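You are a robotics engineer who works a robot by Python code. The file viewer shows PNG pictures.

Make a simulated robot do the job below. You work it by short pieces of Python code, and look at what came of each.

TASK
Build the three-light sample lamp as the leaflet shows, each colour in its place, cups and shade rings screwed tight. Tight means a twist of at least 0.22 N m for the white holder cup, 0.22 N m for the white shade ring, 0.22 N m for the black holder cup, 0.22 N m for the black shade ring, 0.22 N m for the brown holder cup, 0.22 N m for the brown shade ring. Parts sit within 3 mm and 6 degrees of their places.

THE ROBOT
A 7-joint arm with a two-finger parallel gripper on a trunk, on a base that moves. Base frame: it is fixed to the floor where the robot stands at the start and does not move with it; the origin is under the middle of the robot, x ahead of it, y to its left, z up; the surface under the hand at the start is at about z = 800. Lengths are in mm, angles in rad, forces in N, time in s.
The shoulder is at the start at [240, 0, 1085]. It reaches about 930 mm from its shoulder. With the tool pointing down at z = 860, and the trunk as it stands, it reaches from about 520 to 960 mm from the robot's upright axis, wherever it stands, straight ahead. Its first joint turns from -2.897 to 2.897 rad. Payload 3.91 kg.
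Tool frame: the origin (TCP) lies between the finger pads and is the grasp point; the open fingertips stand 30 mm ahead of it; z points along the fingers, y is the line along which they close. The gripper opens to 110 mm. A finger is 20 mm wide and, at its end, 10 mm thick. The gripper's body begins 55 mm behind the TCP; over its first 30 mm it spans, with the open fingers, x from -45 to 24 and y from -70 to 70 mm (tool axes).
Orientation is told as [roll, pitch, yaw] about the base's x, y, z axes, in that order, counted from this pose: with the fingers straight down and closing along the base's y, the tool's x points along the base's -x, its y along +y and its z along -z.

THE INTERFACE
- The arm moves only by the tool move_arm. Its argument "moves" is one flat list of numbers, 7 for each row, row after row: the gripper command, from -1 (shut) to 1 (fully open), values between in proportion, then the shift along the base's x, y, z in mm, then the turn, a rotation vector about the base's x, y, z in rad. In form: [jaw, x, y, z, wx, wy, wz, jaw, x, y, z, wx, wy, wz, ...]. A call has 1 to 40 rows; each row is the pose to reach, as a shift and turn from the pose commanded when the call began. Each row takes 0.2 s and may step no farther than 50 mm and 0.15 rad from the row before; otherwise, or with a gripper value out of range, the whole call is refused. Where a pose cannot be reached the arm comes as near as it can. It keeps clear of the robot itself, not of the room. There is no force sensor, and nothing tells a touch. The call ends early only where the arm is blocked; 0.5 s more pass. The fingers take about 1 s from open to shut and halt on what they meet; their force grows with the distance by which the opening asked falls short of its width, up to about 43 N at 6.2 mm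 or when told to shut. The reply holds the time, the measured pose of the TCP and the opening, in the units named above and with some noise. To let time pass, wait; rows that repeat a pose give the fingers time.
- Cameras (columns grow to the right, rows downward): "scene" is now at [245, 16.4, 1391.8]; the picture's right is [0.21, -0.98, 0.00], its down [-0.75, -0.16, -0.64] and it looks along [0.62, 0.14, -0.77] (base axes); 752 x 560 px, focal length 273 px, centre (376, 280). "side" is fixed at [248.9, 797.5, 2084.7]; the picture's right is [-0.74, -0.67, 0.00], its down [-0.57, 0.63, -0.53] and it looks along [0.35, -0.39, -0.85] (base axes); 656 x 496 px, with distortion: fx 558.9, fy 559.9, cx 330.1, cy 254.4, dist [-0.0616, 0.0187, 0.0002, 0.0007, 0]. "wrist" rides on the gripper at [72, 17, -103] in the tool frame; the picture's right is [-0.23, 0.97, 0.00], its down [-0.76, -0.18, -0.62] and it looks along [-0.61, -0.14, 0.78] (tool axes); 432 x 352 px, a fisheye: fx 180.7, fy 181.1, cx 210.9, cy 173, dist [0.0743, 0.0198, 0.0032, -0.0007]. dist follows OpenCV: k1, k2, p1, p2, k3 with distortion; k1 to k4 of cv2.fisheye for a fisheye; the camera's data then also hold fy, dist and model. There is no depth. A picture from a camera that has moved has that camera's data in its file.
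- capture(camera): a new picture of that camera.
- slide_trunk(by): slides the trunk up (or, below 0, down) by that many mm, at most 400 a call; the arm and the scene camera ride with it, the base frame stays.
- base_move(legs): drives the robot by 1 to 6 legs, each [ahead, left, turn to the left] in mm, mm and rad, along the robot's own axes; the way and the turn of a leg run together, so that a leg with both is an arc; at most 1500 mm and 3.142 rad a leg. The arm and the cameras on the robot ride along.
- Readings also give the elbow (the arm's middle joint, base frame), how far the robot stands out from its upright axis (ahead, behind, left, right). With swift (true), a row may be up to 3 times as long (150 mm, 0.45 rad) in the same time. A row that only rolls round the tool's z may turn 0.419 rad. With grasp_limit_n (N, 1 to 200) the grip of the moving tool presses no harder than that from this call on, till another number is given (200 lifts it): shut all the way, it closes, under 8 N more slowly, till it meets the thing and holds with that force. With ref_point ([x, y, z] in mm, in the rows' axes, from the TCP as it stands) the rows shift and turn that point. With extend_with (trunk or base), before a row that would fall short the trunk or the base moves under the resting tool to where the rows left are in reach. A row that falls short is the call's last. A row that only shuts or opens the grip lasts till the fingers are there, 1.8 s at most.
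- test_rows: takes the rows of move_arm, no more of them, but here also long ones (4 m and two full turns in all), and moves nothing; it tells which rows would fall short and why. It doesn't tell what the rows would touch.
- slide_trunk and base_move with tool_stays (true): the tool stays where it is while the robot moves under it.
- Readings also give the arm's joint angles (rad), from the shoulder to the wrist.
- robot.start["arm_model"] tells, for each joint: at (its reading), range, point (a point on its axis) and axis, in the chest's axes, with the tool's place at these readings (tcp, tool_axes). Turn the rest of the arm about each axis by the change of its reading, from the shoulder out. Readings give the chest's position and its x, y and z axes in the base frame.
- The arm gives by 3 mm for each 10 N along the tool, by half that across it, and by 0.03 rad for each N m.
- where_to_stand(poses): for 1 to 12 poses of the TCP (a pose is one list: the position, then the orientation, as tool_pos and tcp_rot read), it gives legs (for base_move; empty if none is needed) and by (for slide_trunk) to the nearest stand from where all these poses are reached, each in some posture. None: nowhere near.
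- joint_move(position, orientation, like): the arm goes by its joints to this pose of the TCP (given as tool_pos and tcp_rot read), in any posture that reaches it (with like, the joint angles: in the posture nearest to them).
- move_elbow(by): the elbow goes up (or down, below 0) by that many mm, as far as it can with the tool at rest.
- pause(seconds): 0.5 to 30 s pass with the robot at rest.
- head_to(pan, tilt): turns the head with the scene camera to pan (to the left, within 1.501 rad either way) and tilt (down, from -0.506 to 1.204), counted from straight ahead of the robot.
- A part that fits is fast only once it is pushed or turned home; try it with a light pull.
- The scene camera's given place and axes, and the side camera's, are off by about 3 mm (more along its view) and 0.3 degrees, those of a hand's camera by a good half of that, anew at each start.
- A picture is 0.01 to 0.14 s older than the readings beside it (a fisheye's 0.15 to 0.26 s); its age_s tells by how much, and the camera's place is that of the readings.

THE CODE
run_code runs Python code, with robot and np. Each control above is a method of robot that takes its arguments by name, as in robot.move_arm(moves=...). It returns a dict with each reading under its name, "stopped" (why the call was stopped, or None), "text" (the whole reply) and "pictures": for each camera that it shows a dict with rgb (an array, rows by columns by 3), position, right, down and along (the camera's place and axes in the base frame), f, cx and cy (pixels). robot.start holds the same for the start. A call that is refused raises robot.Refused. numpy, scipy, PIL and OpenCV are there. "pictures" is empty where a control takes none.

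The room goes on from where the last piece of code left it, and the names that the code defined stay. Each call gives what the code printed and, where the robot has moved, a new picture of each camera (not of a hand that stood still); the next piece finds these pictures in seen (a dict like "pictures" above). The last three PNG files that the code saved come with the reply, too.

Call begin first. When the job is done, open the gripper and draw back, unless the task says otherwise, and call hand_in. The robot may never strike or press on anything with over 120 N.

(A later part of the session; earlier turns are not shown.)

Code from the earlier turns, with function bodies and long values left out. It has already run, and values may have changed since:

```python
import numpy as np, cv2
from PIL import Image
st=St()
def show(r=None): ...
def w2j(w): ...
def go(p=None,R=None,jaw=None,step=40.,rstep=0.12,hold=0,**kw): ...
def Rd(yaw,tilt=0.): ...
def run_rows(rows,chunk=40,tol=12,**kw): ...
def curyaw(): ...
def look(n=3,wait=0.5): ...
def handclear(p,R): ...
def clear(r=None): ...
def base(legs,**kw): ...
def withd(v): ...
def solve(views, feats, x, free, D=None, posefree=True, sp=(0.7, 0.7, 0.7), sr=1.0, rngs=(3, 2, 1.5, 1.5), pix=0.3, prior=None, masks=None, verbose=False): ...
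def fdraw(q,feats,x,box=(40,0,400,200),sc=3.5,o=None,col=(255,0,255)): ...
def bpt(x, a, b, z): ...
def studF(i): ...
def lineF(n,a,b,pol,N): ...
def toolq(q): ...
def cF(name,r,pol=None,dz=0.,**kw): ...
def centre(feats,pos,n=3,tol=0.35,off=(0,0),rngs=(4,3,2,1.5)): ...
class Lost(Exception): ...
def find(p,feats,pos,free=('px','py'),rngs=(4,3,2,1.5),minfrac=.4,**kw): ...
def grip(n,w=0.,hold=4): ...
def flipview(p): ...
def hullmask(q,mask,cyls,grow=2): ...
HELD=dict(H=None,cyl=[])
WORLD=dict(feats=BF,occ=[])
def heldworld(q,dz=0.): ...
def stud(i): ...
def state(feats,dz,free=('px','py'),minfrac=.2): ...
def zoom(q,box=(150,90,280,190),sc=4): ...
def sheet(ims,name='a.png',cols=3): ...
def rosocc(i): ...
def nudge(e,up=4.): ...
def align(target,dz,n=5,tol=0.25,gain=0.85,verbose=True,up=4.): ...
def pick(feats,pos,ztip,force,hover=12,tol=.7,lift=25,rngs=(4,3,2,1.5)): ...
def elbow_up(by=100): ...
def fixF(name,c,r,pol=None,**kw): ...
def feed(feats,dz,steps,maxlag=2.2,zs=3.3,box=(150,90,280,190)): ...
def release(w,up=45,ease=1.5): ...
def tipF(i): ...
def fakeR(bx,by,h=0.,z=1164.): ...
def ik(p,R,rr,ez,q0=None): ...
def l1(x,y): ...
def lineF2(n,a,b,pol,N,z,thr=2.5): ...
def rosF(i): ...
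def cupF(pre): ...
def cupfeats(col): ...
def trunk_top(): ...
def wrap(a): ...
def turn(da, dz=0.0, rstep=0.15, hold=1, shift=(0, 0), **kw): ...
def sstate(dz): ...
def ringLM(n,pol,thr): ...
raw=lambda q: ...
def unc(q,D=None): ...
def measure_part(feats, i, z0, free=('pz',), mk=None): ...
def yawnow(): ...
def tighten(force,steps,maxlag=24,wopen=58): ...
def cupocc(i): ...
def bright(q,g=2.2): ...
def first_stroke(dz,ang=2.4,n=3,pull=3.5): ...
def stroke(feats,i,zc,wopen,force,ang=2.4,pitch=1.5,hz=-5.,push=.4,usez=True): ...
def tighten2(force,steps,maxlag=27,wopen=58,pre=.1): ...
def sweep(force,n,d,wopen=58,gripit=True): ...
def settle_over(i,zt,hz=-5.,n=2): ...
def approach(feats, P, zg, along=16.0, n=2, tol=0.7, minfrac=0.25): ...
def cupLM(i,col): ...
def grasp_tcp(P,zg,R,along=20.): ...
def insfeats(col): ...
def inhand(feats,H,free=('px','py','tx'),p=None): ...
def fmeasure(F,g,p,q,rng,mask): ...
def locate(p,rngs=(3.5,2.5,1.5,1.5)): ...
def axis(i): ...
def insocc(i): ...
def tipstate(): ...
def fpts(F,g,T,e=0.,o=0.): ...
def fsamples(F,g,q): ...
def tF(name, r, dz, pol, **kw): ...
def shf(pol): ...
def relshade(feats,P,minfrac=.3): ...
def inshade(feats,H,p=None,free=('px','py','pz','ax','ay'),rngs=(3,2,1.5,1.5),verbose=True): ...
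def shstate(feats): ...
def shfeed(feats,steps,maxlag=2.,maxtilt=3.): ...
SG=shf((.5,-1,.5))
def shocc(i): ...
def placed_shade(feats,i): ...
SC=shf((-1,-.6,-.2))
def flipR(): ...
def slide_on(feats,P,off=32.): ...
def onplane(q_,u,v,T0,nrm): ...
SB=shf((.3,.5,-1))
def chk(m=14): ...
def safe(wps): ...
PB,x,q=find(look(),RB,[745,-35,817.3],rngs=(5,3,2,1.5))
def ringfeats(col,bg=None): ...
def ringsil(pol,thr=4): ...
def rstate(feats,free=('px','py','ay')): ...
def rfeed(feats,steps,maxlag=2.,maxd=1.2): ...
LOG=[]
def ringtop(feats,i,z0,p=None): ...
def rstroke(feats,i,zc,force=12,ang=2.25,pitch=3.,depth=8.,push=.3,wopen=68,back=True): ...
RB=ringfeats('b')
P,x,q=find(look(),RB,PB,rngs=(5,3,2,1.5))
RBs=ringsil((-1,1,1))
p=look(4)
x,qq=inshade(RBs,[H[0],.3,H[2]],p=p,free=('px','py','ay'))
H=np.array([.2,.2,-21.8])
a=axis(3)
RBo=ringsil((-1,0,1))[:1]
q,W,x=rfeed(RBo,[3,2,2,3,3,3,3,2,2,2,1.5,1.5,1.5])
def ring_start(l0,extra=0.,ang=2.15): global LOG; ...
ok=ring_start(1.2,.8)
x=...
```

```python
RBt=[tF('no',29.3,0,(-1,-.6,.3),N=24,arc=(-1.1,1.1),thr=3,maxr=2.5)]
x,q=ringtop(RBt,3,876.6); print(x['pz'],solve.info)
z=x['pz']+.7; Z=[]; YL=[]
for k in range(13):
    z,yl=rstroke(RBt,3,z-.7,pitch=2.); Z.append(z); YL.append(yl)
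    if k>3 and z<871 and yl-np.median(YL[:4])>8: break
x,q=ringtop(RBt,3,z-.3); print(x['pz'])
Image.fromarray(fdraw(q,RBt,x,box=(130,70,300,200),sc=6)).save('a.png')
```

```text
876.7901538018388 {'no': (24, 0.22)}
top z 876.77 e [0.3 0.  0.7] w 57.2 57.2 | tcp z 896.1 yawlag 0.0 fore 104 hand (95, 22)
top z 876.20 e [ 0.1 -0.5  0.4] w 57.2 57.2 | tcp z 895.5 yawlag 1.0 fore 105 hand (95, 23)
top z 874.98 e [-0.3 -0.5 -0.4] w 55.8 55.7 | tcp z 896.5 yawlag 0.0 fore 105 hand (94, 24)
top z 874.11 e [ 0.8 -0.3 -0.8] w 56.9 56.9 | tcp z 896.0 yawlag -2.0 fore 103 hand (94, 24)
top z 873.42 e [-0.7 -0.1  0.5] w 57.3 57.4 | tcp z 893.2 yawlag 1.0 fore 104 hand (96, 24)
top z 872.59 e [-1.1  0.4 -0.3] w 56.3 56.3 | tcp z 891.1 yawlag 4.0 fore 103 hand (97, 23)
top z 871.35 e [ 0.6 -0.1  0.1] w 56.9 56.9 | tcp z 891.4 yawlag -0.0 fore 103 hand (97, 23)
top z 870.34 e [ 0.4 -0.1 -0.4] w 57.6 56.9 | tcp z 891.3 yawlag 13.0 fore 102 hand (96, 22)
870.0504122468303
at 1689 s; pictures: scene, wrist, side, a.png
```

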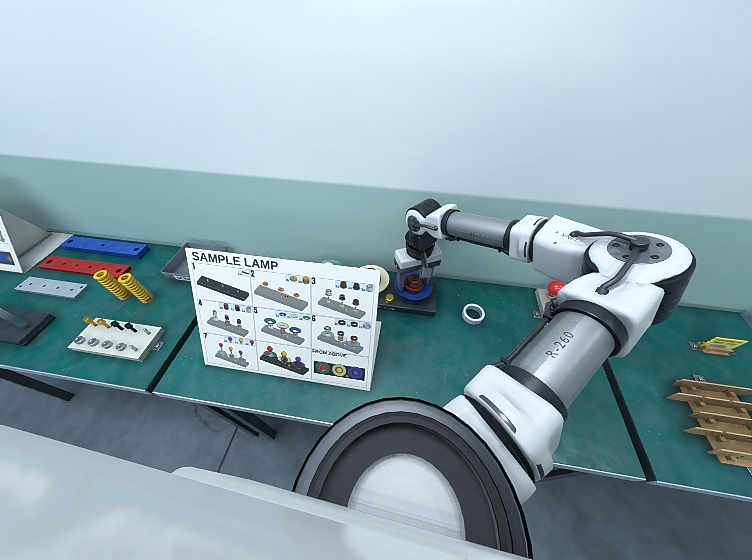

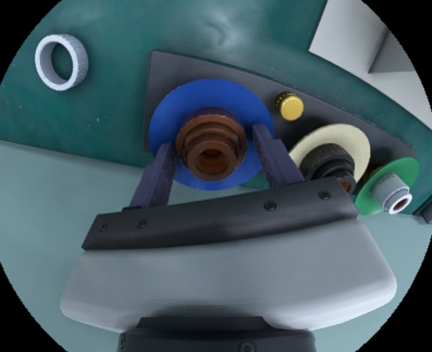

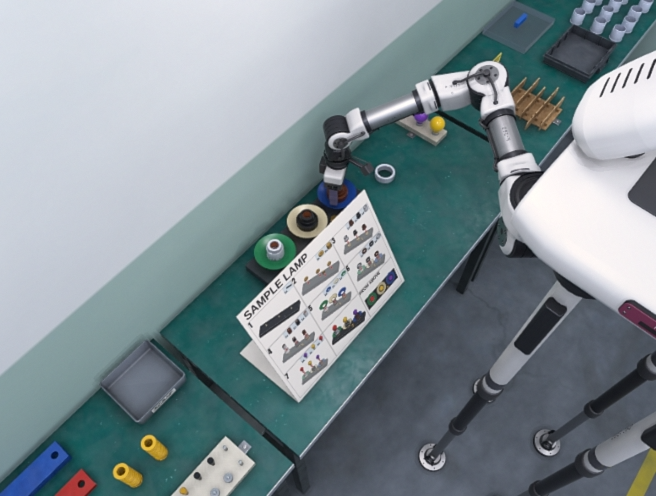

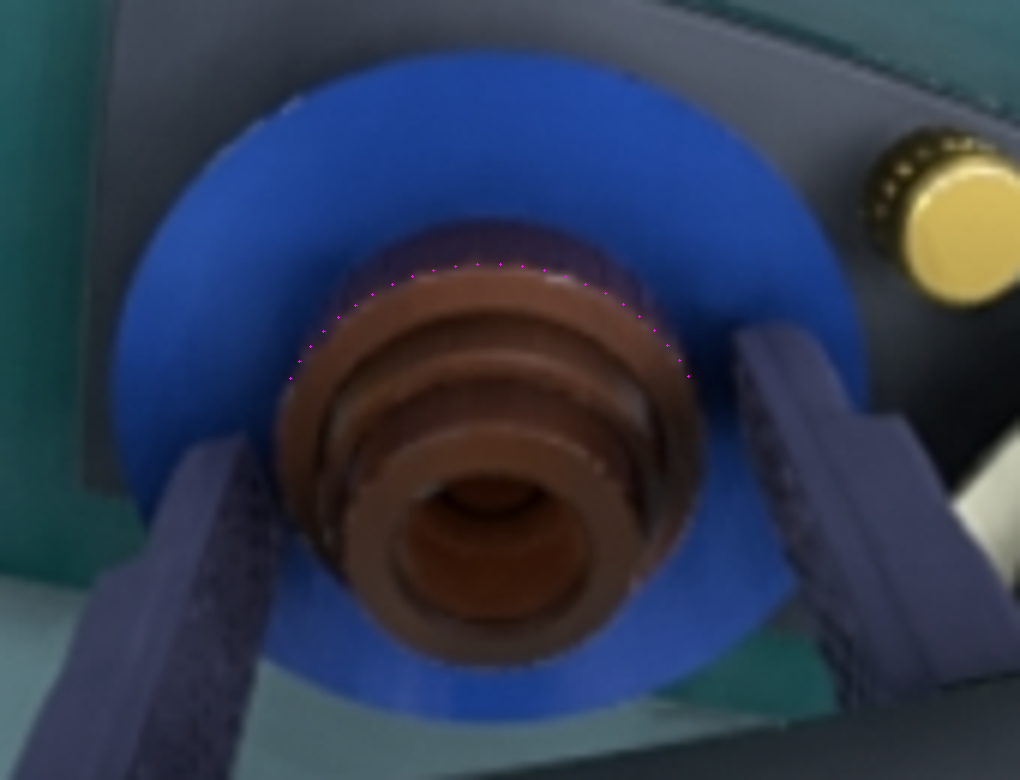

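```python
z,yl=rstroke(RBt,3,870.,pitch=1.,ang=1.5)
def tightcheck(force=15):
    HELD['H']=np.array([0,.2,-22.])
    Lf=sweep(force,10,.05,gripit=False); turn(.5,rstep=.3)
    Lg=sweep(force,16,.05,wopen=68); turn(.8,rstep=.3)
    print('twist about %.2f N m'%((Lg[2:,1].mean()-Lf[2:,1].mean())/30))
tightcheck()
x,q=ringtop(RBt,3,869.7); print(x['pz'])
```

```text
top z 870.20 e [ 0.6 -0.9  0.1] w 56.0 56.9 | tcp z 891.0 yawlag 7.0 fore 102 hand (88, 13)
w [67.8 67.8 67.8 67.8 67.8 67.8 67.8 67.8 67.8 67.8]
lag [6. 8. 6. 3. 9. 6. 3. 4. 2. 9.] mean 5.6
w [55.7 55.8 56.4 56.8 56.8 57.1 57.5 57.4 57.3 57.2 57.  56.3 56.1 55.7 56.  56.3]
lag [ 6. 18. 22. 26. 24. 17. 21. 19. 18. 15. 11.  4. 13. 13. 32. 23.] mean 18.4
twist about 0.44 N m
869.9933691802105
at 1717 s; pictures: scene, wrist, side
```

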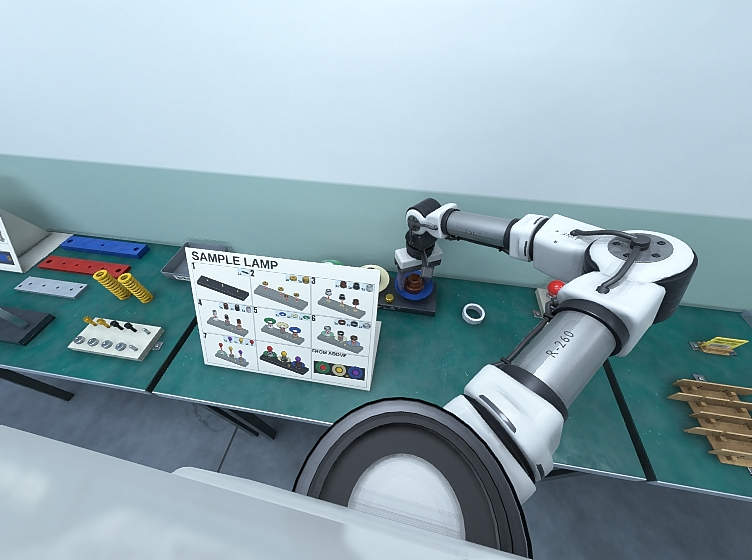

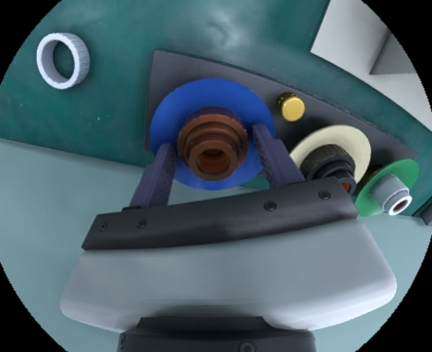

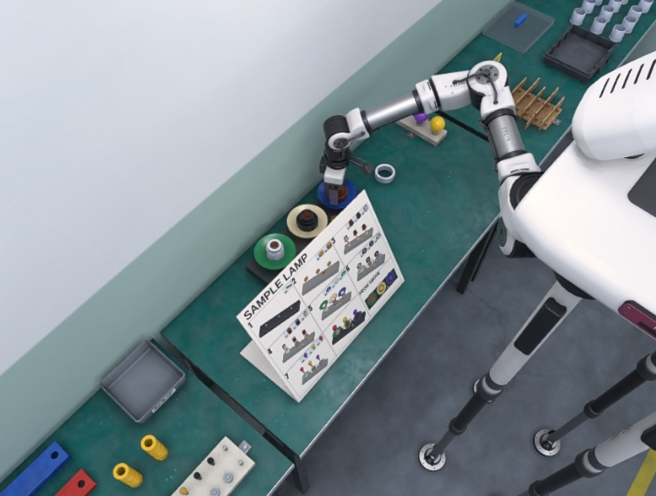

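```python
HELD['H']=None
go(st.p+[0,0,35],step=10); go([868,75,960],Rd(0),step=20); 
WORLD['feats']=[F for F in WORLD['feats'] if F['name'] not in('whr','whri')]
safe([(np.array([840,-103,900.]),Rd(0),st.jaw),(np.array([838,-103,838.]),Rd(0),st.jaw)])
go([845,-103,955],jaw=w2j(76),step=35); go([840,-103,895],step=25,hold=1); chk()
RW=ringfeats('w')
P,x,q=find(look(),RW,[837.5,-103,817.3],rngs=(5,3,2,1.5)); print(P,solve.info)
H,x,q=pick(RW,P,808.8,18,hover=10,lift=30)
RWs=ringsil((-1,-.5,-.5))
p=look(4)
x,qq=inshade(RWs,[H[0],.3,H[2]],p=p)
x,qq=inshade(RWs,[H[0],.3,H[2]],p=p,free=('px','py','ay'))
Image.fromarray(fdraw(qq,RWs,x,box=(130,70,300,200),sc=6)).save('a.png')
```

```text
every row is in reach
{'upper': 298, 'fore': 220, 'hand': (204, 68), 'elbwall': 371}
[ 839.673 -103.284  817.3  ] {'ro': (36, 0.21), 'ri': (36, 0.09)}
part [ 837.649 -103.01   817.3  ] tip [ 839.974 -102.438  829.107] err [ -2.325  -0.572 -11.807] {'ro': (36, 0.25), 'ri': (36, 0.15)}
part [ 837.302 -103.757  817.3  ] tip [ 838.199 -103.814  828.067] err [ -0.897   0.057 -10.767] {'ro': (36, 0.15), 'ri': (36, 0.15)}
part [ 837.376 -103.698  817.3  ] tip [ 837.418 -103.915  827.754] err [ -0.042   0.217 -10.454] {'ro': (36, 0.17), 'ri': (36, 0.15)}
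before grip [ -0.221   0.177 -22.032] tip 809.3326734959418 810.0
t 1729.8 pos [838.7, -102.4, 840.1] rot [-0.003, 0.0, 0.005] w 56.4 q [1.124, 1.724, -2.019, 1.749, -1.489, 1.107, -2.59] elb [543.6, -243.1, 1203.1] stop None
('px', 'py', 'pz') [  0.343   0.225 -23.069] {'ro': (23, 0.13), 'ri': (35, 0.3)}
('px', 'py') [ -0.192   0.474 -22.032] {'ro': (23, 0.31), 'ri': (33, 0.26)}
{'px': -0.05, 'py': 0.36, 'pz': -22.29, 'ax': -0.12, 'ay': 1.02, 'sc': 0.0} {'to': (18, 0.18), 'bo': (18, 0.15), 'bi': (18, 0.21), 'ti': (16, 0.13)} [0.119 0.095 0.274 0.324 0.252]
{'px': -0.15, 'py': 0.36, 'pz': -22.03, 'ax': 0.0, 'ay': 1.16, 'sc': 0.0} {'to': (18, 0.12), 'bo': (18, 0.12), 'bi': (18, 0.22), 'ti': (16, 0.15)} [0.06  0.075 0.195]
at 1732 s; pictures: scene, wrist, side, a.png
```

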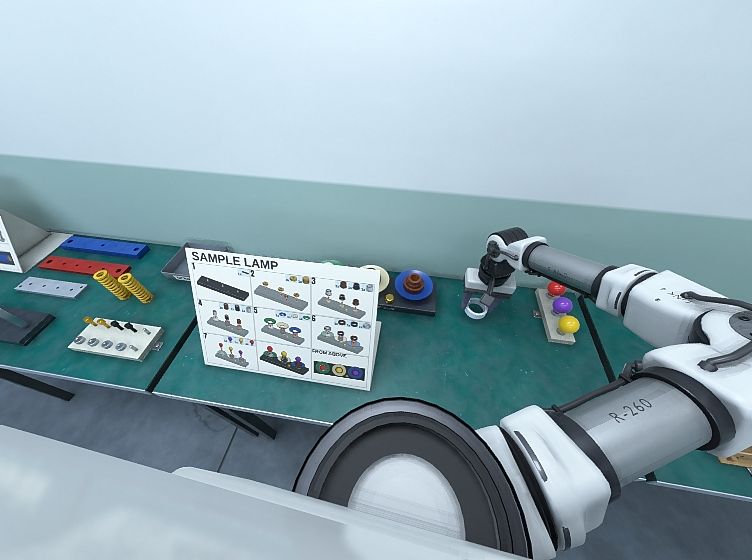

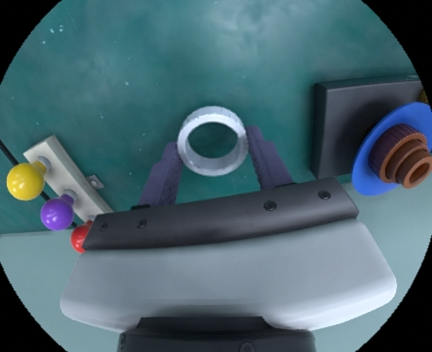

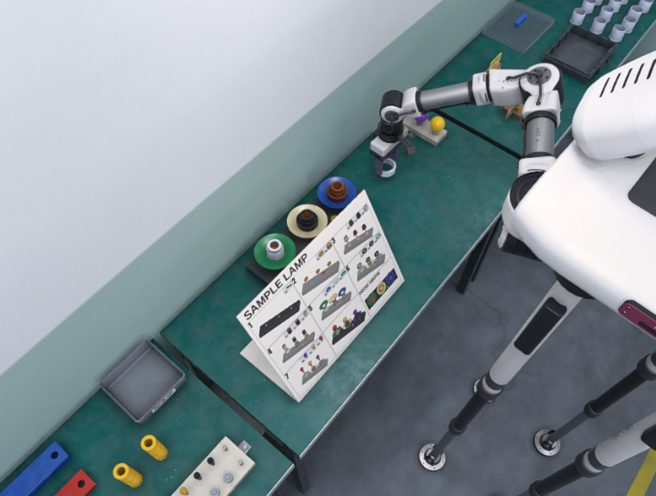

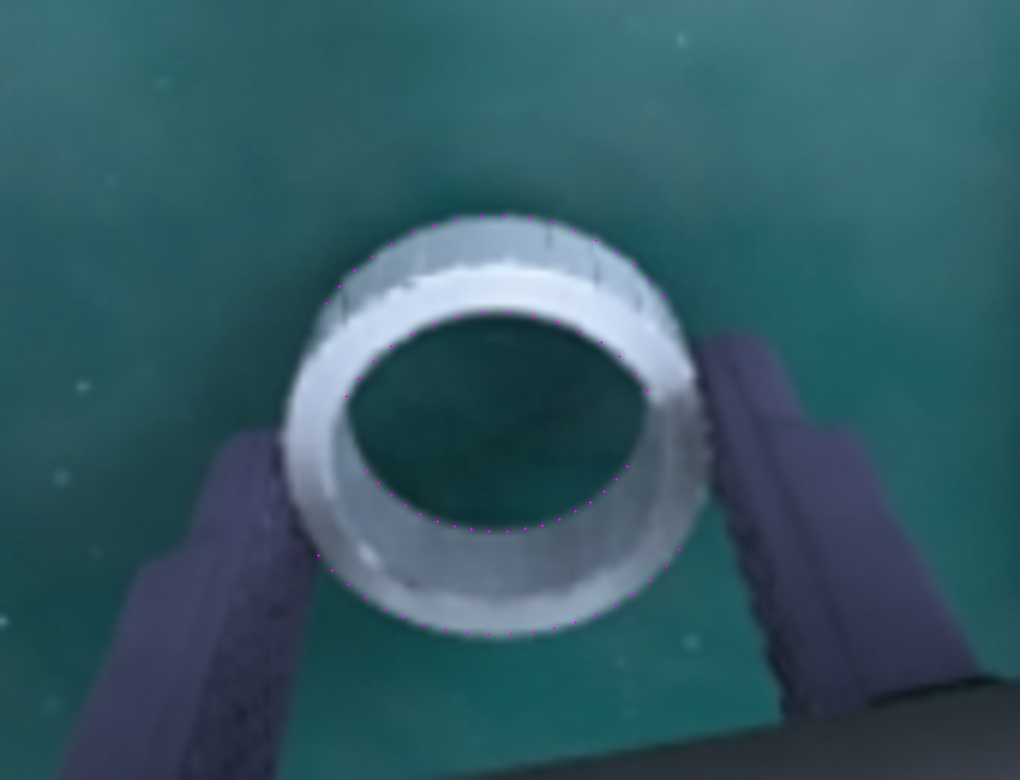

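```python
H=np.array([-.3,.3,-22.2]); HELD.update(H=H,cyl=[(0,-17.8,29.5,29.5)])
go([840,-103,972],step=25); a=axis(1); go([865,40,975],step=30); trunk_top(); elbow_up(100); go([865,200,975],step=30); go([a[0],a[1],972],Rd(.4),step=25,hold=1); elbow_up(100); chk()
go([a[0],a[1],891+40+5],step=15,hold=1); show(); chk()
q,W,e=align(axis(1),-17.8,n=3,tol=.8)
go(st.p+[0,0,883-W[2]],step=6,hold=1)
q,W,e=align(axis(1),-17.8,n=4,tol=.35,up=3)
RWo=ringsil((-1,0,-1))[:1]
q,W,x=rfeed(RWo,[3,2,2,3,3,3,3,2,2,2,1.5,1.5,1.5]); chk()
```

```text
elbow [602.6, -140.5, 1347.2] None
elbow [677.2, 62.5, 1343.9] None
{'upper': 207, 'fore': 115, 'hand': (33, 28), 'elbwall': 215}
t 1741.3 pos [862.5, 325.8, 934.6] rot [-0.006, 0.002, 0.406] w 56.4 q [0.105, 2.065, -2.22, 1.573, -0.981, 1.012, -2.44] elb [693.7, 59.4, 1316.5] stop None
{'upper': 186, 'fore': 91, 'hand': (34, 27), 'elbwall': 201}
 held [861.2   324.845 896.7  ] err [ 1.535 -0.396] rpy [ -5.4   1.9 406.1] sd [0.181 0.181 0.152] {'foot': (50, 0.12), 'knob': (16, 0.52), 'front': (50, 0.16), 'back': (7, 0.27), 'left': (9, 0.23), 'sgreen': (22, 0.16), 'scream': (40, 0.24), 'sblue': (22, 0.76)}
 held [863.167 324.421 896.633] err [-0.432  0.027] rpy [ -5.7   2.6 406.5] sd [0.182 0.181 0.149] 
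 held [862.699 324.198 883.919] err [0.036 0.25 ] rpy [ -5.    0.6 406.3] sd [0.17  0.174 0.146] {'foot': (50, 0.1), 'knob': (17, 0.5), 'front': (47, 0.15), 'back': (6, 0.46), 'left': (8, 0.25), 'sgreen': (21, 0.18), 'scream': (40, 0.22), 'sblue': (21, 0.76)}
bottom [862.67 324.23 884.1 ] lag [-1.   0.1  1.7] dH [-0.2  0.1  0. ] tilt 0.0 w 56.4 {'to': 18}
bottom [863.45 324.54 880.84] lag [-0.2  0.5  1.5] dH [-0.4  0.1  0. ] tilt 0.0 w 56.4 {'to': 18}
bottom [863.16 324.51 878.49] lag [-0.6  0.4  1.1] dH [-0.4  0.2  0. ] tilt 0.0 w 56.4 {'to': 18}
bottom [863.2  324.57 877.23] lag [-0.5  0.5  1.9] dH [-0.4  0.2  0. ] tilt 0.0 w 56.4 {'to': 18}
bottom [863.2  324.78 874.12] lag [-0.4  0.8  1.8] dH [-0.6  0.2  0. ] tilt 0.0 w 56.4 {'to': 18}
bottom [863.32 324.68 871.35] lag [-0.2  0.7  2. ] dH [-0.4  0.1  0. ] tilt 0.0 w 56.4 {'to': 18}
bottom [863.15 324.67 868.36] lag [-0.5  0.6  2. ] dH [-0.3  0.   0. ] tilt 0.0 w 56.4 {'to': 18}
bottom [863.22 324.71 864.7 ] lag [-0.4  0.7  1.3] dH [-0.3  0.   0. ] tilt 0.0 w 56.4 {'to': 18}
bottom [863.   324.74 862.19] lag [-0.5  0.7  0.8] dH [-1.   0.1  0. ] tilt 0.0 w 56.1 {'to': 18}
bottom [862.53 324.64 861.01] lag [-1.1  0.6  1.6] dH [-0.9  0.1  0. ] tilt 0.0 w 56.0 {'to': 18}
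bottom [862.54 324.63 861.01] lag [-1.2  0.6  3.6] dH [-0.9  0.1  0. ] tilt 0.0 w 56.0 {'to': 18}
bottom [862.54 324.64 861.  ] lag [-1.1  0.6  5.1] dH [-1.   0.2  0. ] tilt 0.0 w 56.0 {'to': 18}
  resistance
{'upper': 147, 'fore': 64, 'hand': (42, 25), 'elbwall': 183}
at 1757 s; pictures: scene, wrist, side, a.png
```

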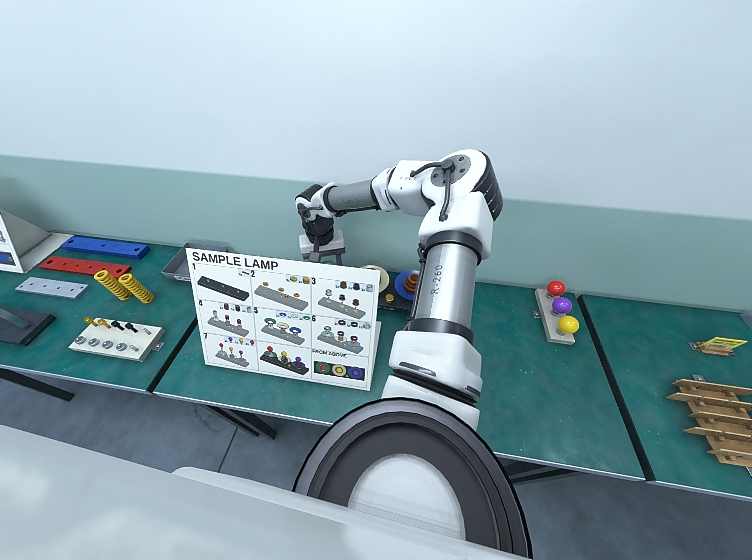

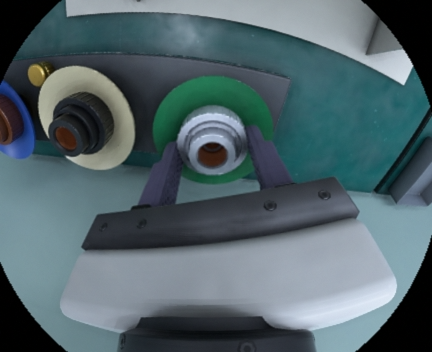

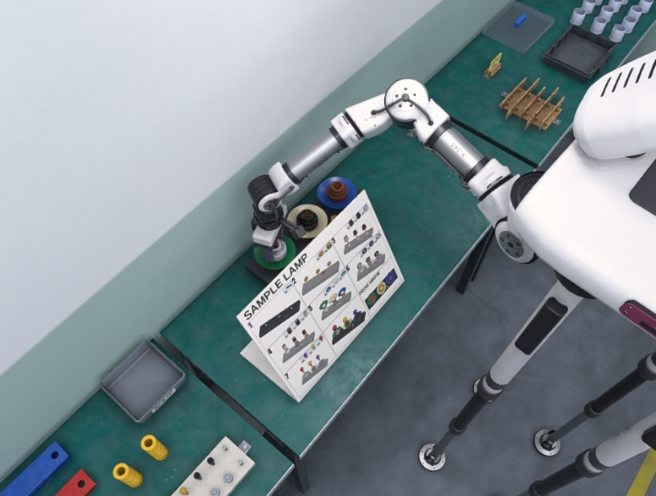

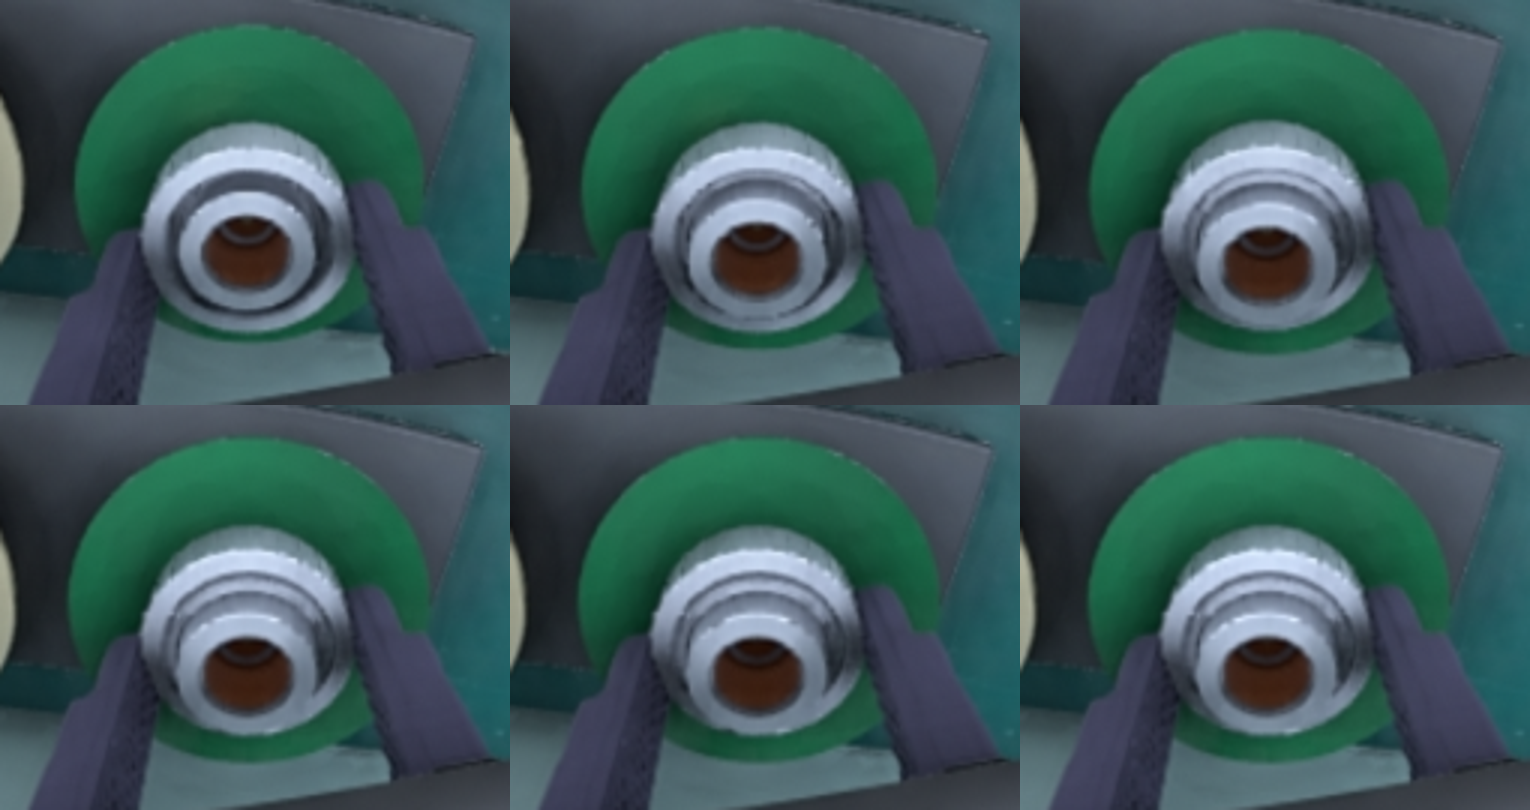

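```python
go(st.p+[0,0,.7],hold=1)
ok=ring_start(1.6,0,ang=2.1)
if ok:
    run_rows([(st.p,st.R,w2j(68))]*3); HELD['H']=np.array([0,.2,-22.]); turn(.5-curyaw(),rstep=.3)
    RWt=[tF('no',29.0,0,(-1,-.8,-1),N=24,arc=(-1.1,1.1),thr=3,maxr=2.5),tF('bo',29.,-17.8,(-1,-.3,-1),N=24,arc=(-1.1,1.1),thr=6,maxr=2.5)]
    p=look(3)
    for fs in(RWt[:1],RWt[1:],RWt): x,q=ringtop(fs,1,877,p); print(x['pz'],solve.info)
    Image.fromarray(fdraw(q,RWt,x,box=(130,70,300,200),sc=6)).save('a.png')
```

```text
yaw -0.30 held [862.55 324.59 860.29] lag [-0.9  0.5  3.7] tilt [-6.   2.6] yawlag 11.5 (read 12) w 56.0 D [-2.1 -1.2 -0.2] n 157
yaw -1.00 held [862.46 324.09 858.87] lag [-1.1  0.2  2.3] tilt [-6.8 -5.7] yawlag 8.9 (read 8) w 56.0 D [-0.9  0.5  0.4] n 98
yaw -1.70 held [862.54 324.09 858.66] lag [-0.7 -0.1  2.1] tilt [-9.6 -3.9] yawlag 7.1 (read 8) w 56.0 D [-0.2  0.3 -0.1] n 81
{'upper': 151, 'fore': 67, 'hand': (77, 19), 'elbwall': 182}
yaw -1.70 held [862.57 324.08 858.74] lag [-0.7 -0.1 -0.8] tilt [-9.6 -4.1] yawlag 7.0 (read 8) w 56.0 D [-0.1  0.3 -0. ] n 75
rose 0.08252054240722373
876.4133110725523 {'no': (23, 0.24)}
875.6782038488952 {'bo': (24, 0.09)}
875.9663160761279 {'no': (24, 0.31), 'bo': (24, 0.14)}
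at 1768 s; pictures: scene, wrist, side, a.png
```

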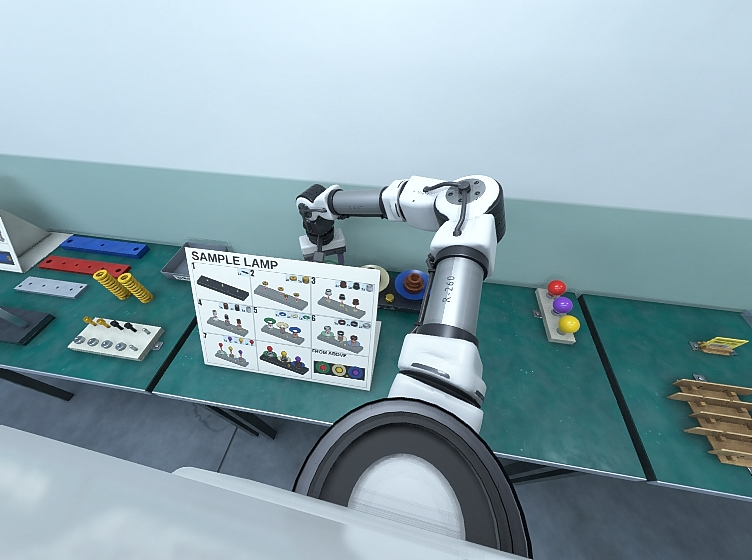

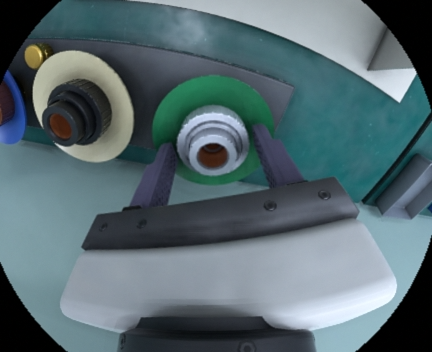

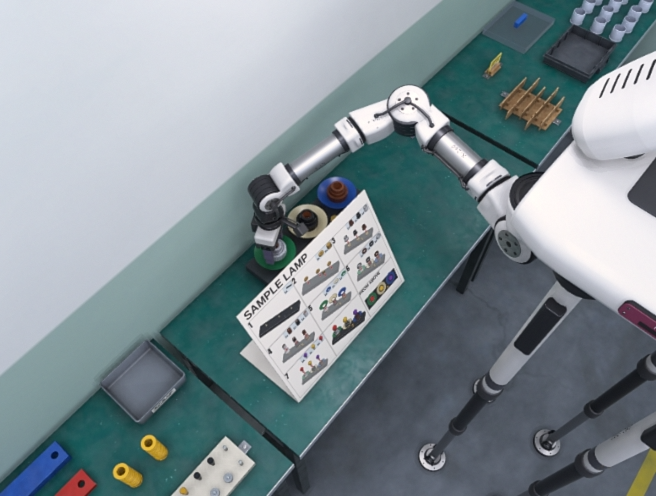

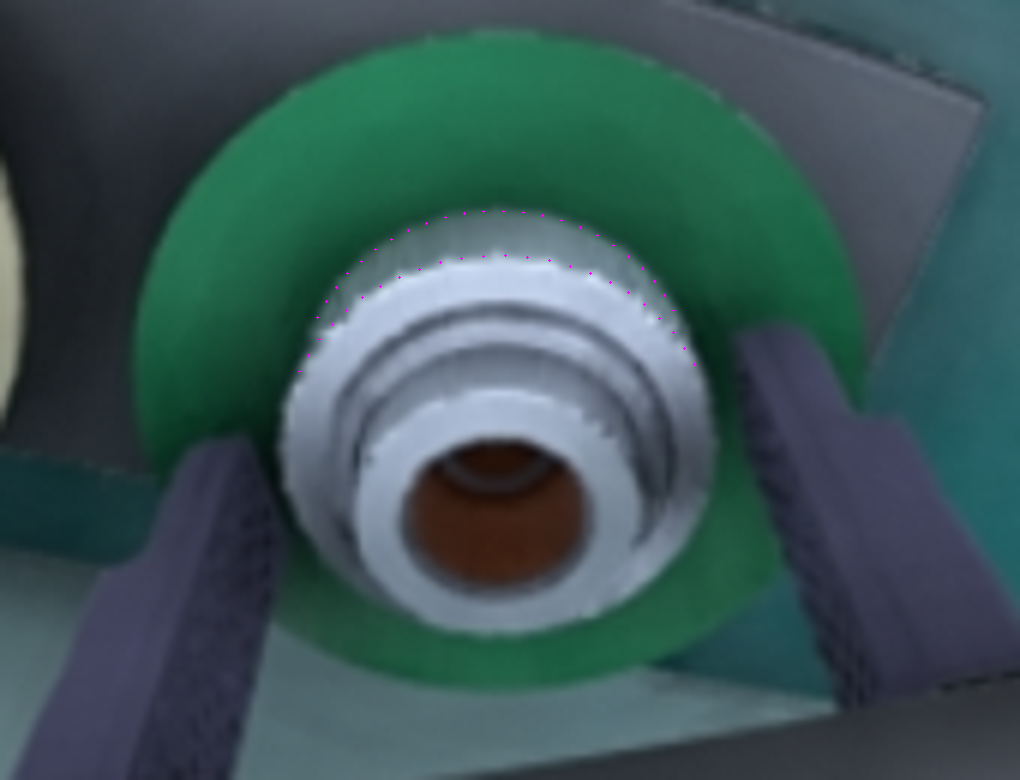

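```python
RWt=[RWt[0],tF('bo',29.15,-17.8,(-1,-.3,-1),N=24,arc=(-1.1,1.1),thr=6,maxr=2.5)]
z=876.3+.7; Z=[]; YL=[]; chk()
for k in range(12):
    if clear()['fore']<45: elbow_up(40)
    z,yl=rstroke(RWt,1,z-.7,pitch=2.,ang=2.2); Z.append(z); YL.append(yl)
    if k>3 and z<871 and (yl-np.median(YL[:4])>8 or Z[-3]-z<.6): break
x,q=ringtop(RWt,1,z-.3); print(x['pz'])
Image.fromarray(fdraw(q,RWt,x,box=(130,70,300,200),sc=6)).save('a.png')
```

```text
{'upper': 131, 'fore': 53, 'hand': (42, 22), 'elbwall': 178}
top z 876.28 e [-0.9  0.  -0.3] w 56.0 55.8 | tcp z 895.5 yawlag 1.0 fore 63 hand (77, 21)
top z 875.33 e [ 0.2  0.6 -0.7] w 56.8 56.8 | tcp z 896.8 yawlag 1.0 fore 64 hand (77, 20)
top z 874.59 e [-0.1  0.3 -0.5] w 57.1 57.1 | tcp z 896.3 yawlag -3.0 fore 63 hand (77, 21)
top z 873.59 e [-0.   0.9 -0.4] w 57.2 57.2 | tcp z 893.9 yawlag -3.0 fore 62 hand (79, 19)
top z 872.82 e [ 0.  -0.5 -0.4] w 55.8 56.1 | tcp z 892.8 yawlag 5.0 fore 61 hand (80, 20)
top z 872.04 e [-0.2 -0.3 -0.2] w 56.8 56.8 | tcp z 892.7 yawlag 1.0 fore 60 hand (78, 22)
top z 871.13 e [-0.2 -0.2 -0.6] w 57.2 57.3 | tcp z 892.6 yawlag 3.0 fore 63 hand (79, 21)
top z 870.31 e [ 0.3 -0.5 -0.8] w 57.1 57.3 | tcp z 889.7 yawlag 17.0 fore 59 hand (82, 20)
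869.8335521591232
at 1832 s; pictures: scene, wrist, side, a.png
```

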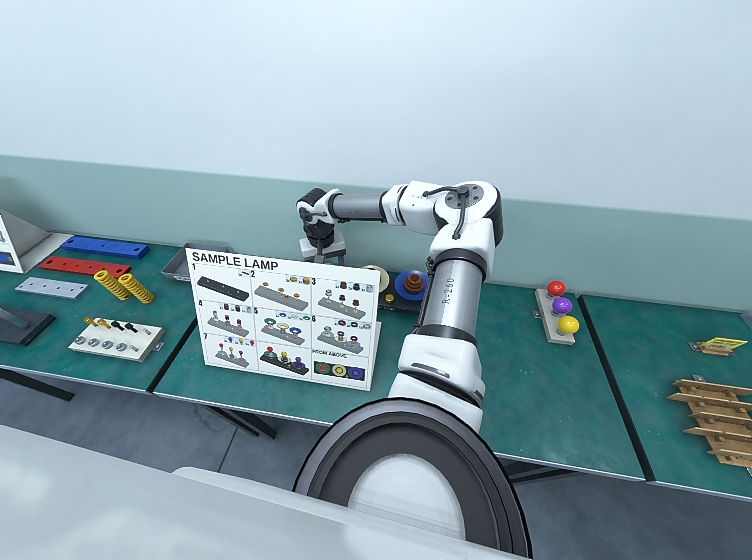

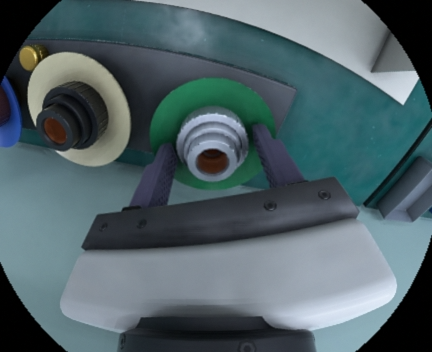

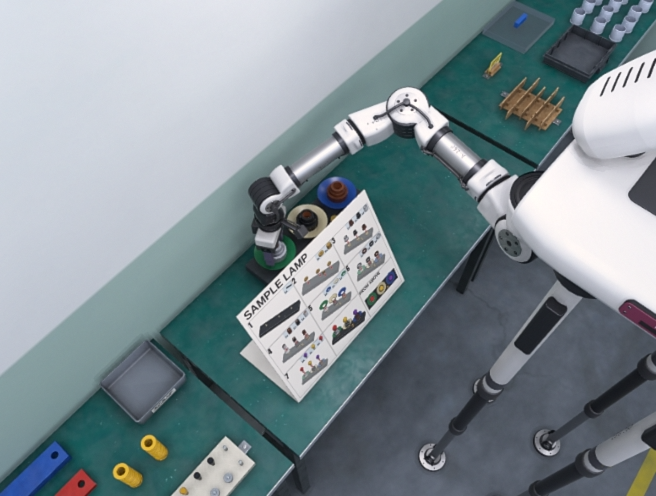

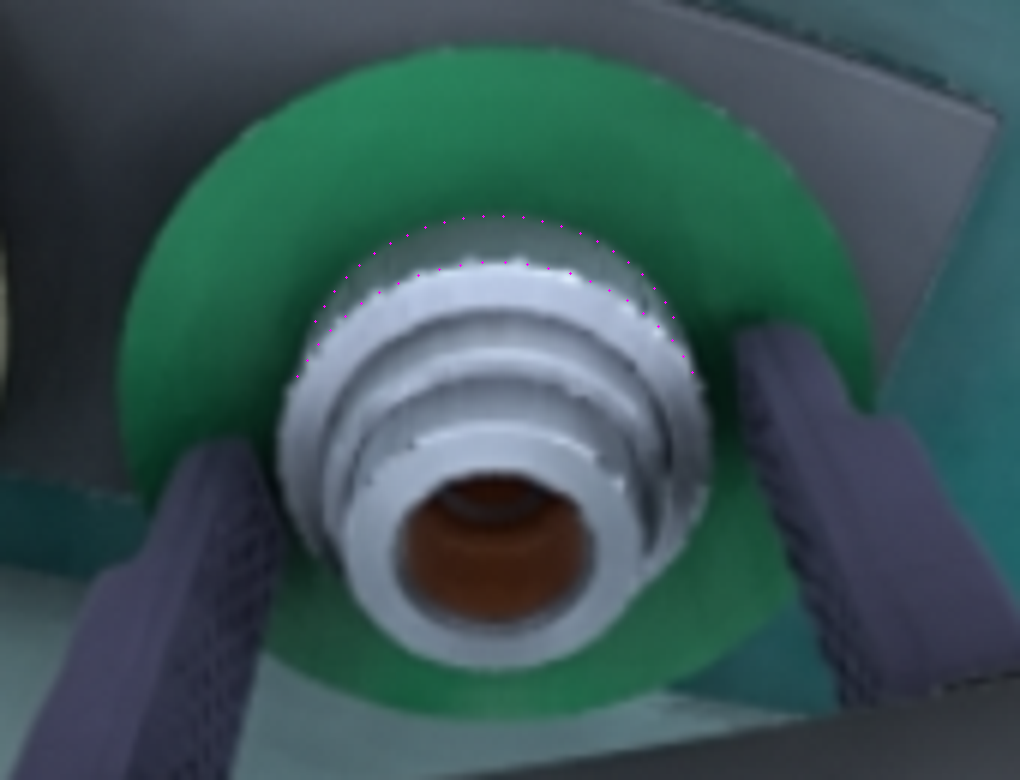

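```python
z,yl=rstroke(RWt,1,869.9,pitch=1.,ang=1.0)
tightcheck()
x,q=ringtop(RWt,1,869.7); print(x['pz'])
HELD['H']=None
go(st.p+[0,0,35],step=10); go([863,324,975],Rd(0),step=20,hold=1); chk()
for i,S_ in((1,SG),):
    x,q=placed_shade(S_,i)
go([865,199,975],step=30,hold=1); x,q=placed_shade(SC,2)
go([868,75,975],step=30,hold=1); x,q=placed_shade(SB,3)
go([860,-150,975],Rd(-.3),step=35,hold=1); show()
```

```text
top z 869.86 e [-0.2 -0.1  0.1] w 56.9 56.5 | tcp z 890.3 yawlag 13.0 fore 53 hand (62, 18)
w [68.4 68.4 68.4 68.4 68.4 68.4 68.4 68.4 68.4 68.4]
lag [ 4.  7.  2. 10.  4.  6.  3. 10.  8.  8.] mean 6.4
w [56.8 57.4 57.1 57.6 57.5 57.5 57.4 56.5 56.1 55.5 55.5 56.  56.3 56.5 57.1 57. ]
lag [25. 26. 23. 28. 24. 21. 19. 11. 11. 15. 27. 28. 27. 23. 18. 25.] mean 21.7
twist about 0.50 N m
869.8604083368532
{'upper': 166, 'fore': 105, 'hand': (43, 28), 'elbwall': 188}
{'px': 863.01, 'py': 325.21, 'pz': 862.24, 'ax': -0.68, 'ay': 0.23} {'rim': (52, 0.09)} [0.099 0.121 0.392 0.545 0.504]
{'px': 866.09, 'py': 200.05, 'pz': 863.29, 'ax': -0.44, 'ay': 0.65} {'rim': (57, 0.1)} [0.099 0.121 0.399 0.496 0.485]
{'px': 870.51, 'py': 75.31, 'pz': 862.32, 'ax': -0.54, 'ay': 0.23} {'rim': (57, 0.06)} [0.095 0.117 0.382 0.473 0.462]
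t 1866.7 pos [860.9, -148.9, 976.1] rot [-0.005, -0.001, -0.293] w 68.0 q [1.197, 1.857, -1.801, 1.653, -1.299, 1.33, -2.478] elb [524.3, -243.1, 1258.1] stop None
at 1867 s; pictures: scene, wrist, side
```

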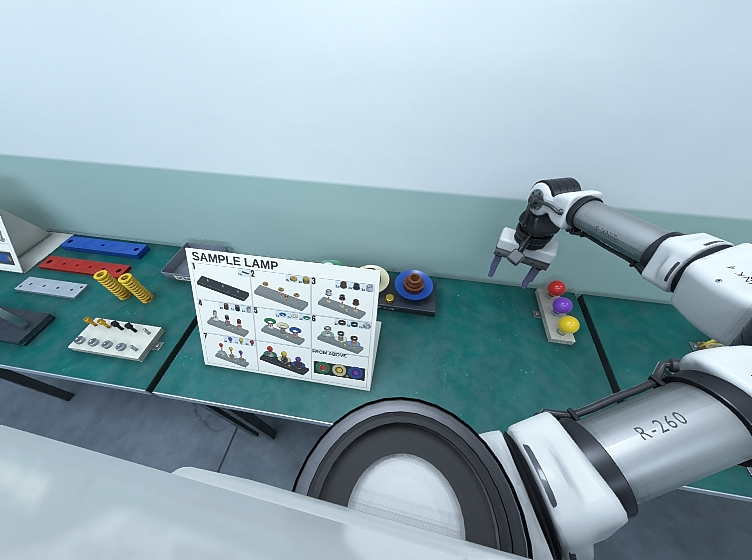

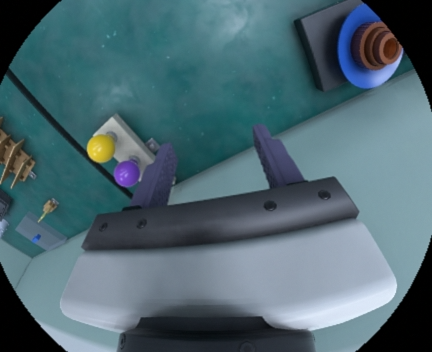

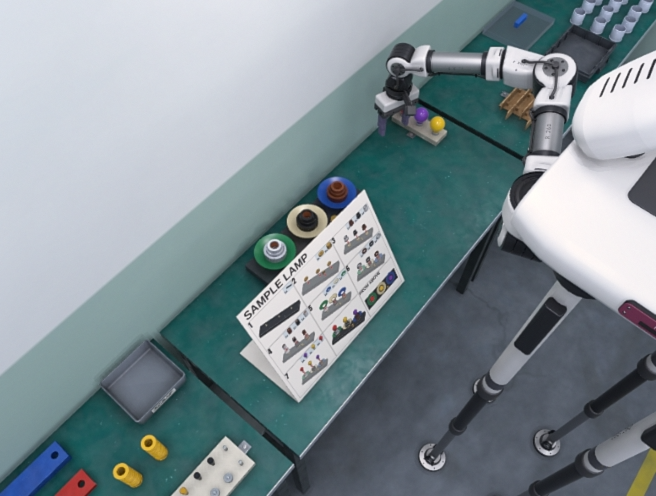

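```python
base([[4,-260,0]],tool_stays=True); trunk_top(); show()
wps=[([860,-230,965],Rd(0)),([870,-323,975],Rd(0)),([870,-410,965],Rd(0)),([880,-323,965],Rd(-1.2)),([800,-323,945],Rd(0,.3))]
for p_,R_ in wps: print(handclear(np.array(p_),R_))
safe([(np.array(p_,float),R_,st.jaw) for p_,R_ in wps])
V=[]
for p_,R_ in wps:
    go(p_,R_,step=30,hold=1); V.append(look(3)); print(clear())
sheet([zoom(v,(90,10,340,210),2) for v in V])
```

```text
base [127.4, -186.1, -0.019] None
t 1872.3 pos [859.6, -148.8, 974.9] rot [-0.005, 0.0, -0.292] w 68.0 q [0.778, 1.902, -1.798, 1.826, -1.295, 1.283, -1.899] elb [631.0, -411.7, 1275.4] stop None
(325, 54)
(416, 48)
(501, 52)
(394, 23)
(400, 155)
every row is in reach
{'upper': 428, 'fore': 355, 'hand': (323, 55), 'elbwall': 323}
{'upper': 428, 'fore': 449, 'hand': (417, 47), 'elbwall': 362}
{'upper': 428, 'fore': 529, 'hand': (500, 50), 'elbwall': 389}
{'upper': 426, 'fore': 449, 'hand': (394, 23), 'elbwall': 350}
{'upper': 427, 'fore': 420, 'hand': (401, 155), 'elbwall': 452}
at 1884 s; pictures: scene, wrist, side, a.png
```

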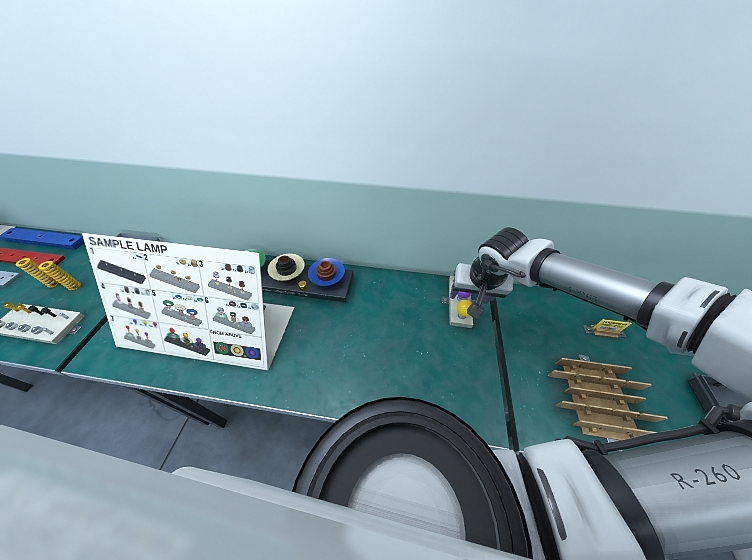

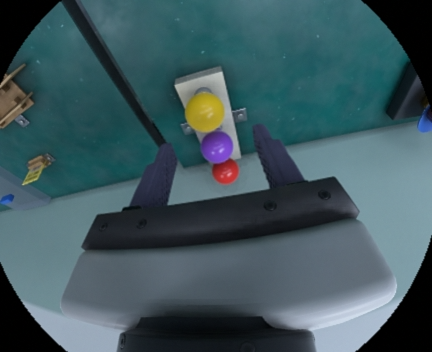

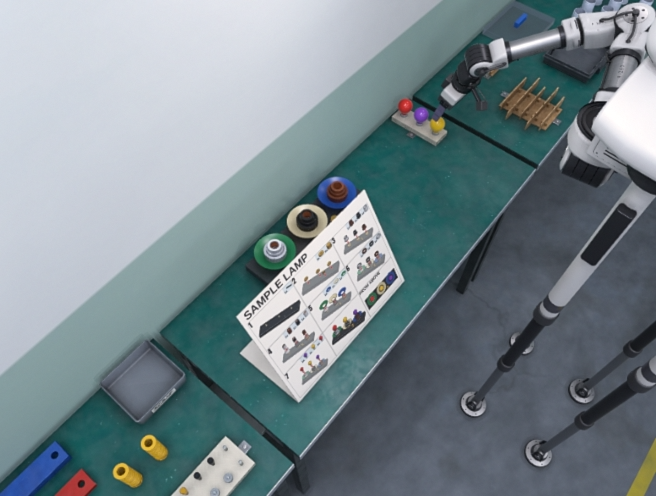

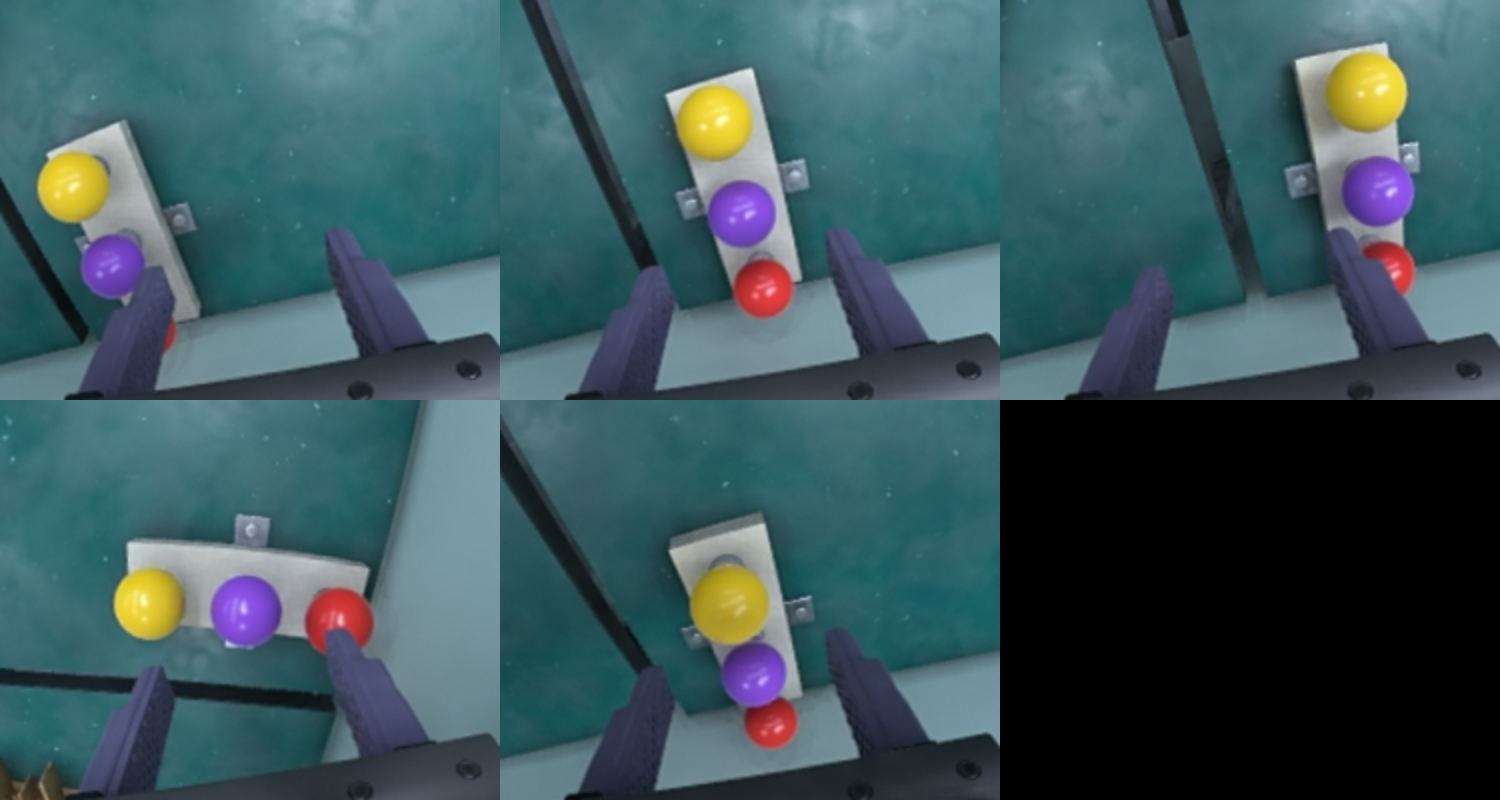

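```python
_fpts1=fpts; _fs1=fsamples
def fsamples(F,g,q):
    if F['kind']=='sph':
        d=q['position']-g[:3]; L=np.linalg.norm(d); d/=L
        u=np.array([0,0,1.])-d[2]*d
        if np.linalg.norm(u)<.05: u=np.array([1.,0,0])-d[0]*d
        u/=np.linalg.norm(u); v=np.cross(d,u); a,b=F.get('arc',(0,2*np.pi)); N=F.get('N',40); th=a+(b-a)*(np.arange(N)+.5)/N
        s=g[3]/L; c=np.sqrt(1-s*s); n=s*d+c*(np.cos(th)[:,None]*u+np.sin(th)[:,None]*v); t=-np.sin(th)[:,None]*u+np.cos(th)[:,None]*v
        return np.hstack([n,t])
    return _fs1(F,g,q)
def fpts(F,g,T,e=0.,o=0.):
    if F['kind']=='sph': return g[:3]+(g[3]+o)*(T[:,:3]+e*T[:,3:])
    return _fpts1(F,g,T,e,o)
BP={'y':(-.5,-.4,1),'p':(-.1,1,-.9),'r':(-1,.7,.6)}
def sF(c,k=None,**kw): 
    k=k or c
    return dict(kind='sph',name=c,pol=BP[c],thr=8,N=40,f=lambda x:[x[k+'x'],x[k+'y'],x[k+'z'],x['R']],**kw)
bx_=dict(yx=823,yy=-327,yz=862,px=882,py=-323,pz=862,rx=940,ry=-320,rz=862,R=22.)
fs=[sF(c) for c in 'ypr']
bx_,D,qs=solve(V,fs,bx_,list(bx_),rngs=(8,6,4,3,2,1.5)); print({k:round(float(v),2) for k,v in bx_.items()},solve.info,solve.sd[:10])
go([860,-220,925],Rd(-.9,.35),step=25,hold=1); print(clear()); ps=look(4)
sheet([fdraw(qs[1],fs,bx_,box=(130,30,300,190),sc=5),zoom(ps,(110,50,280,210),5)])
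```

```text
{'yx': 820.44, 'yy': -329.61, 'yz': 854.1, 'px': 880.29, 'py': -327.35, 'pz': 854.17, 'rx': 940.22, 'ry': -325.17, 'rz': 853.53, 'R': 21.66} {'y': (200, 0.09), 'p': (185, 0.13), 'r': (112, 0.09)} [0.356 0.361 0.882 0.492 0.362 0.891 0.7   0.367 0.925 0.088]
{'upper': 427, 'fore': 272, 'hand': (243, 50), 'elbwall': 299}
at 1886 s; pictures: scene, wrist, side, a.png
```

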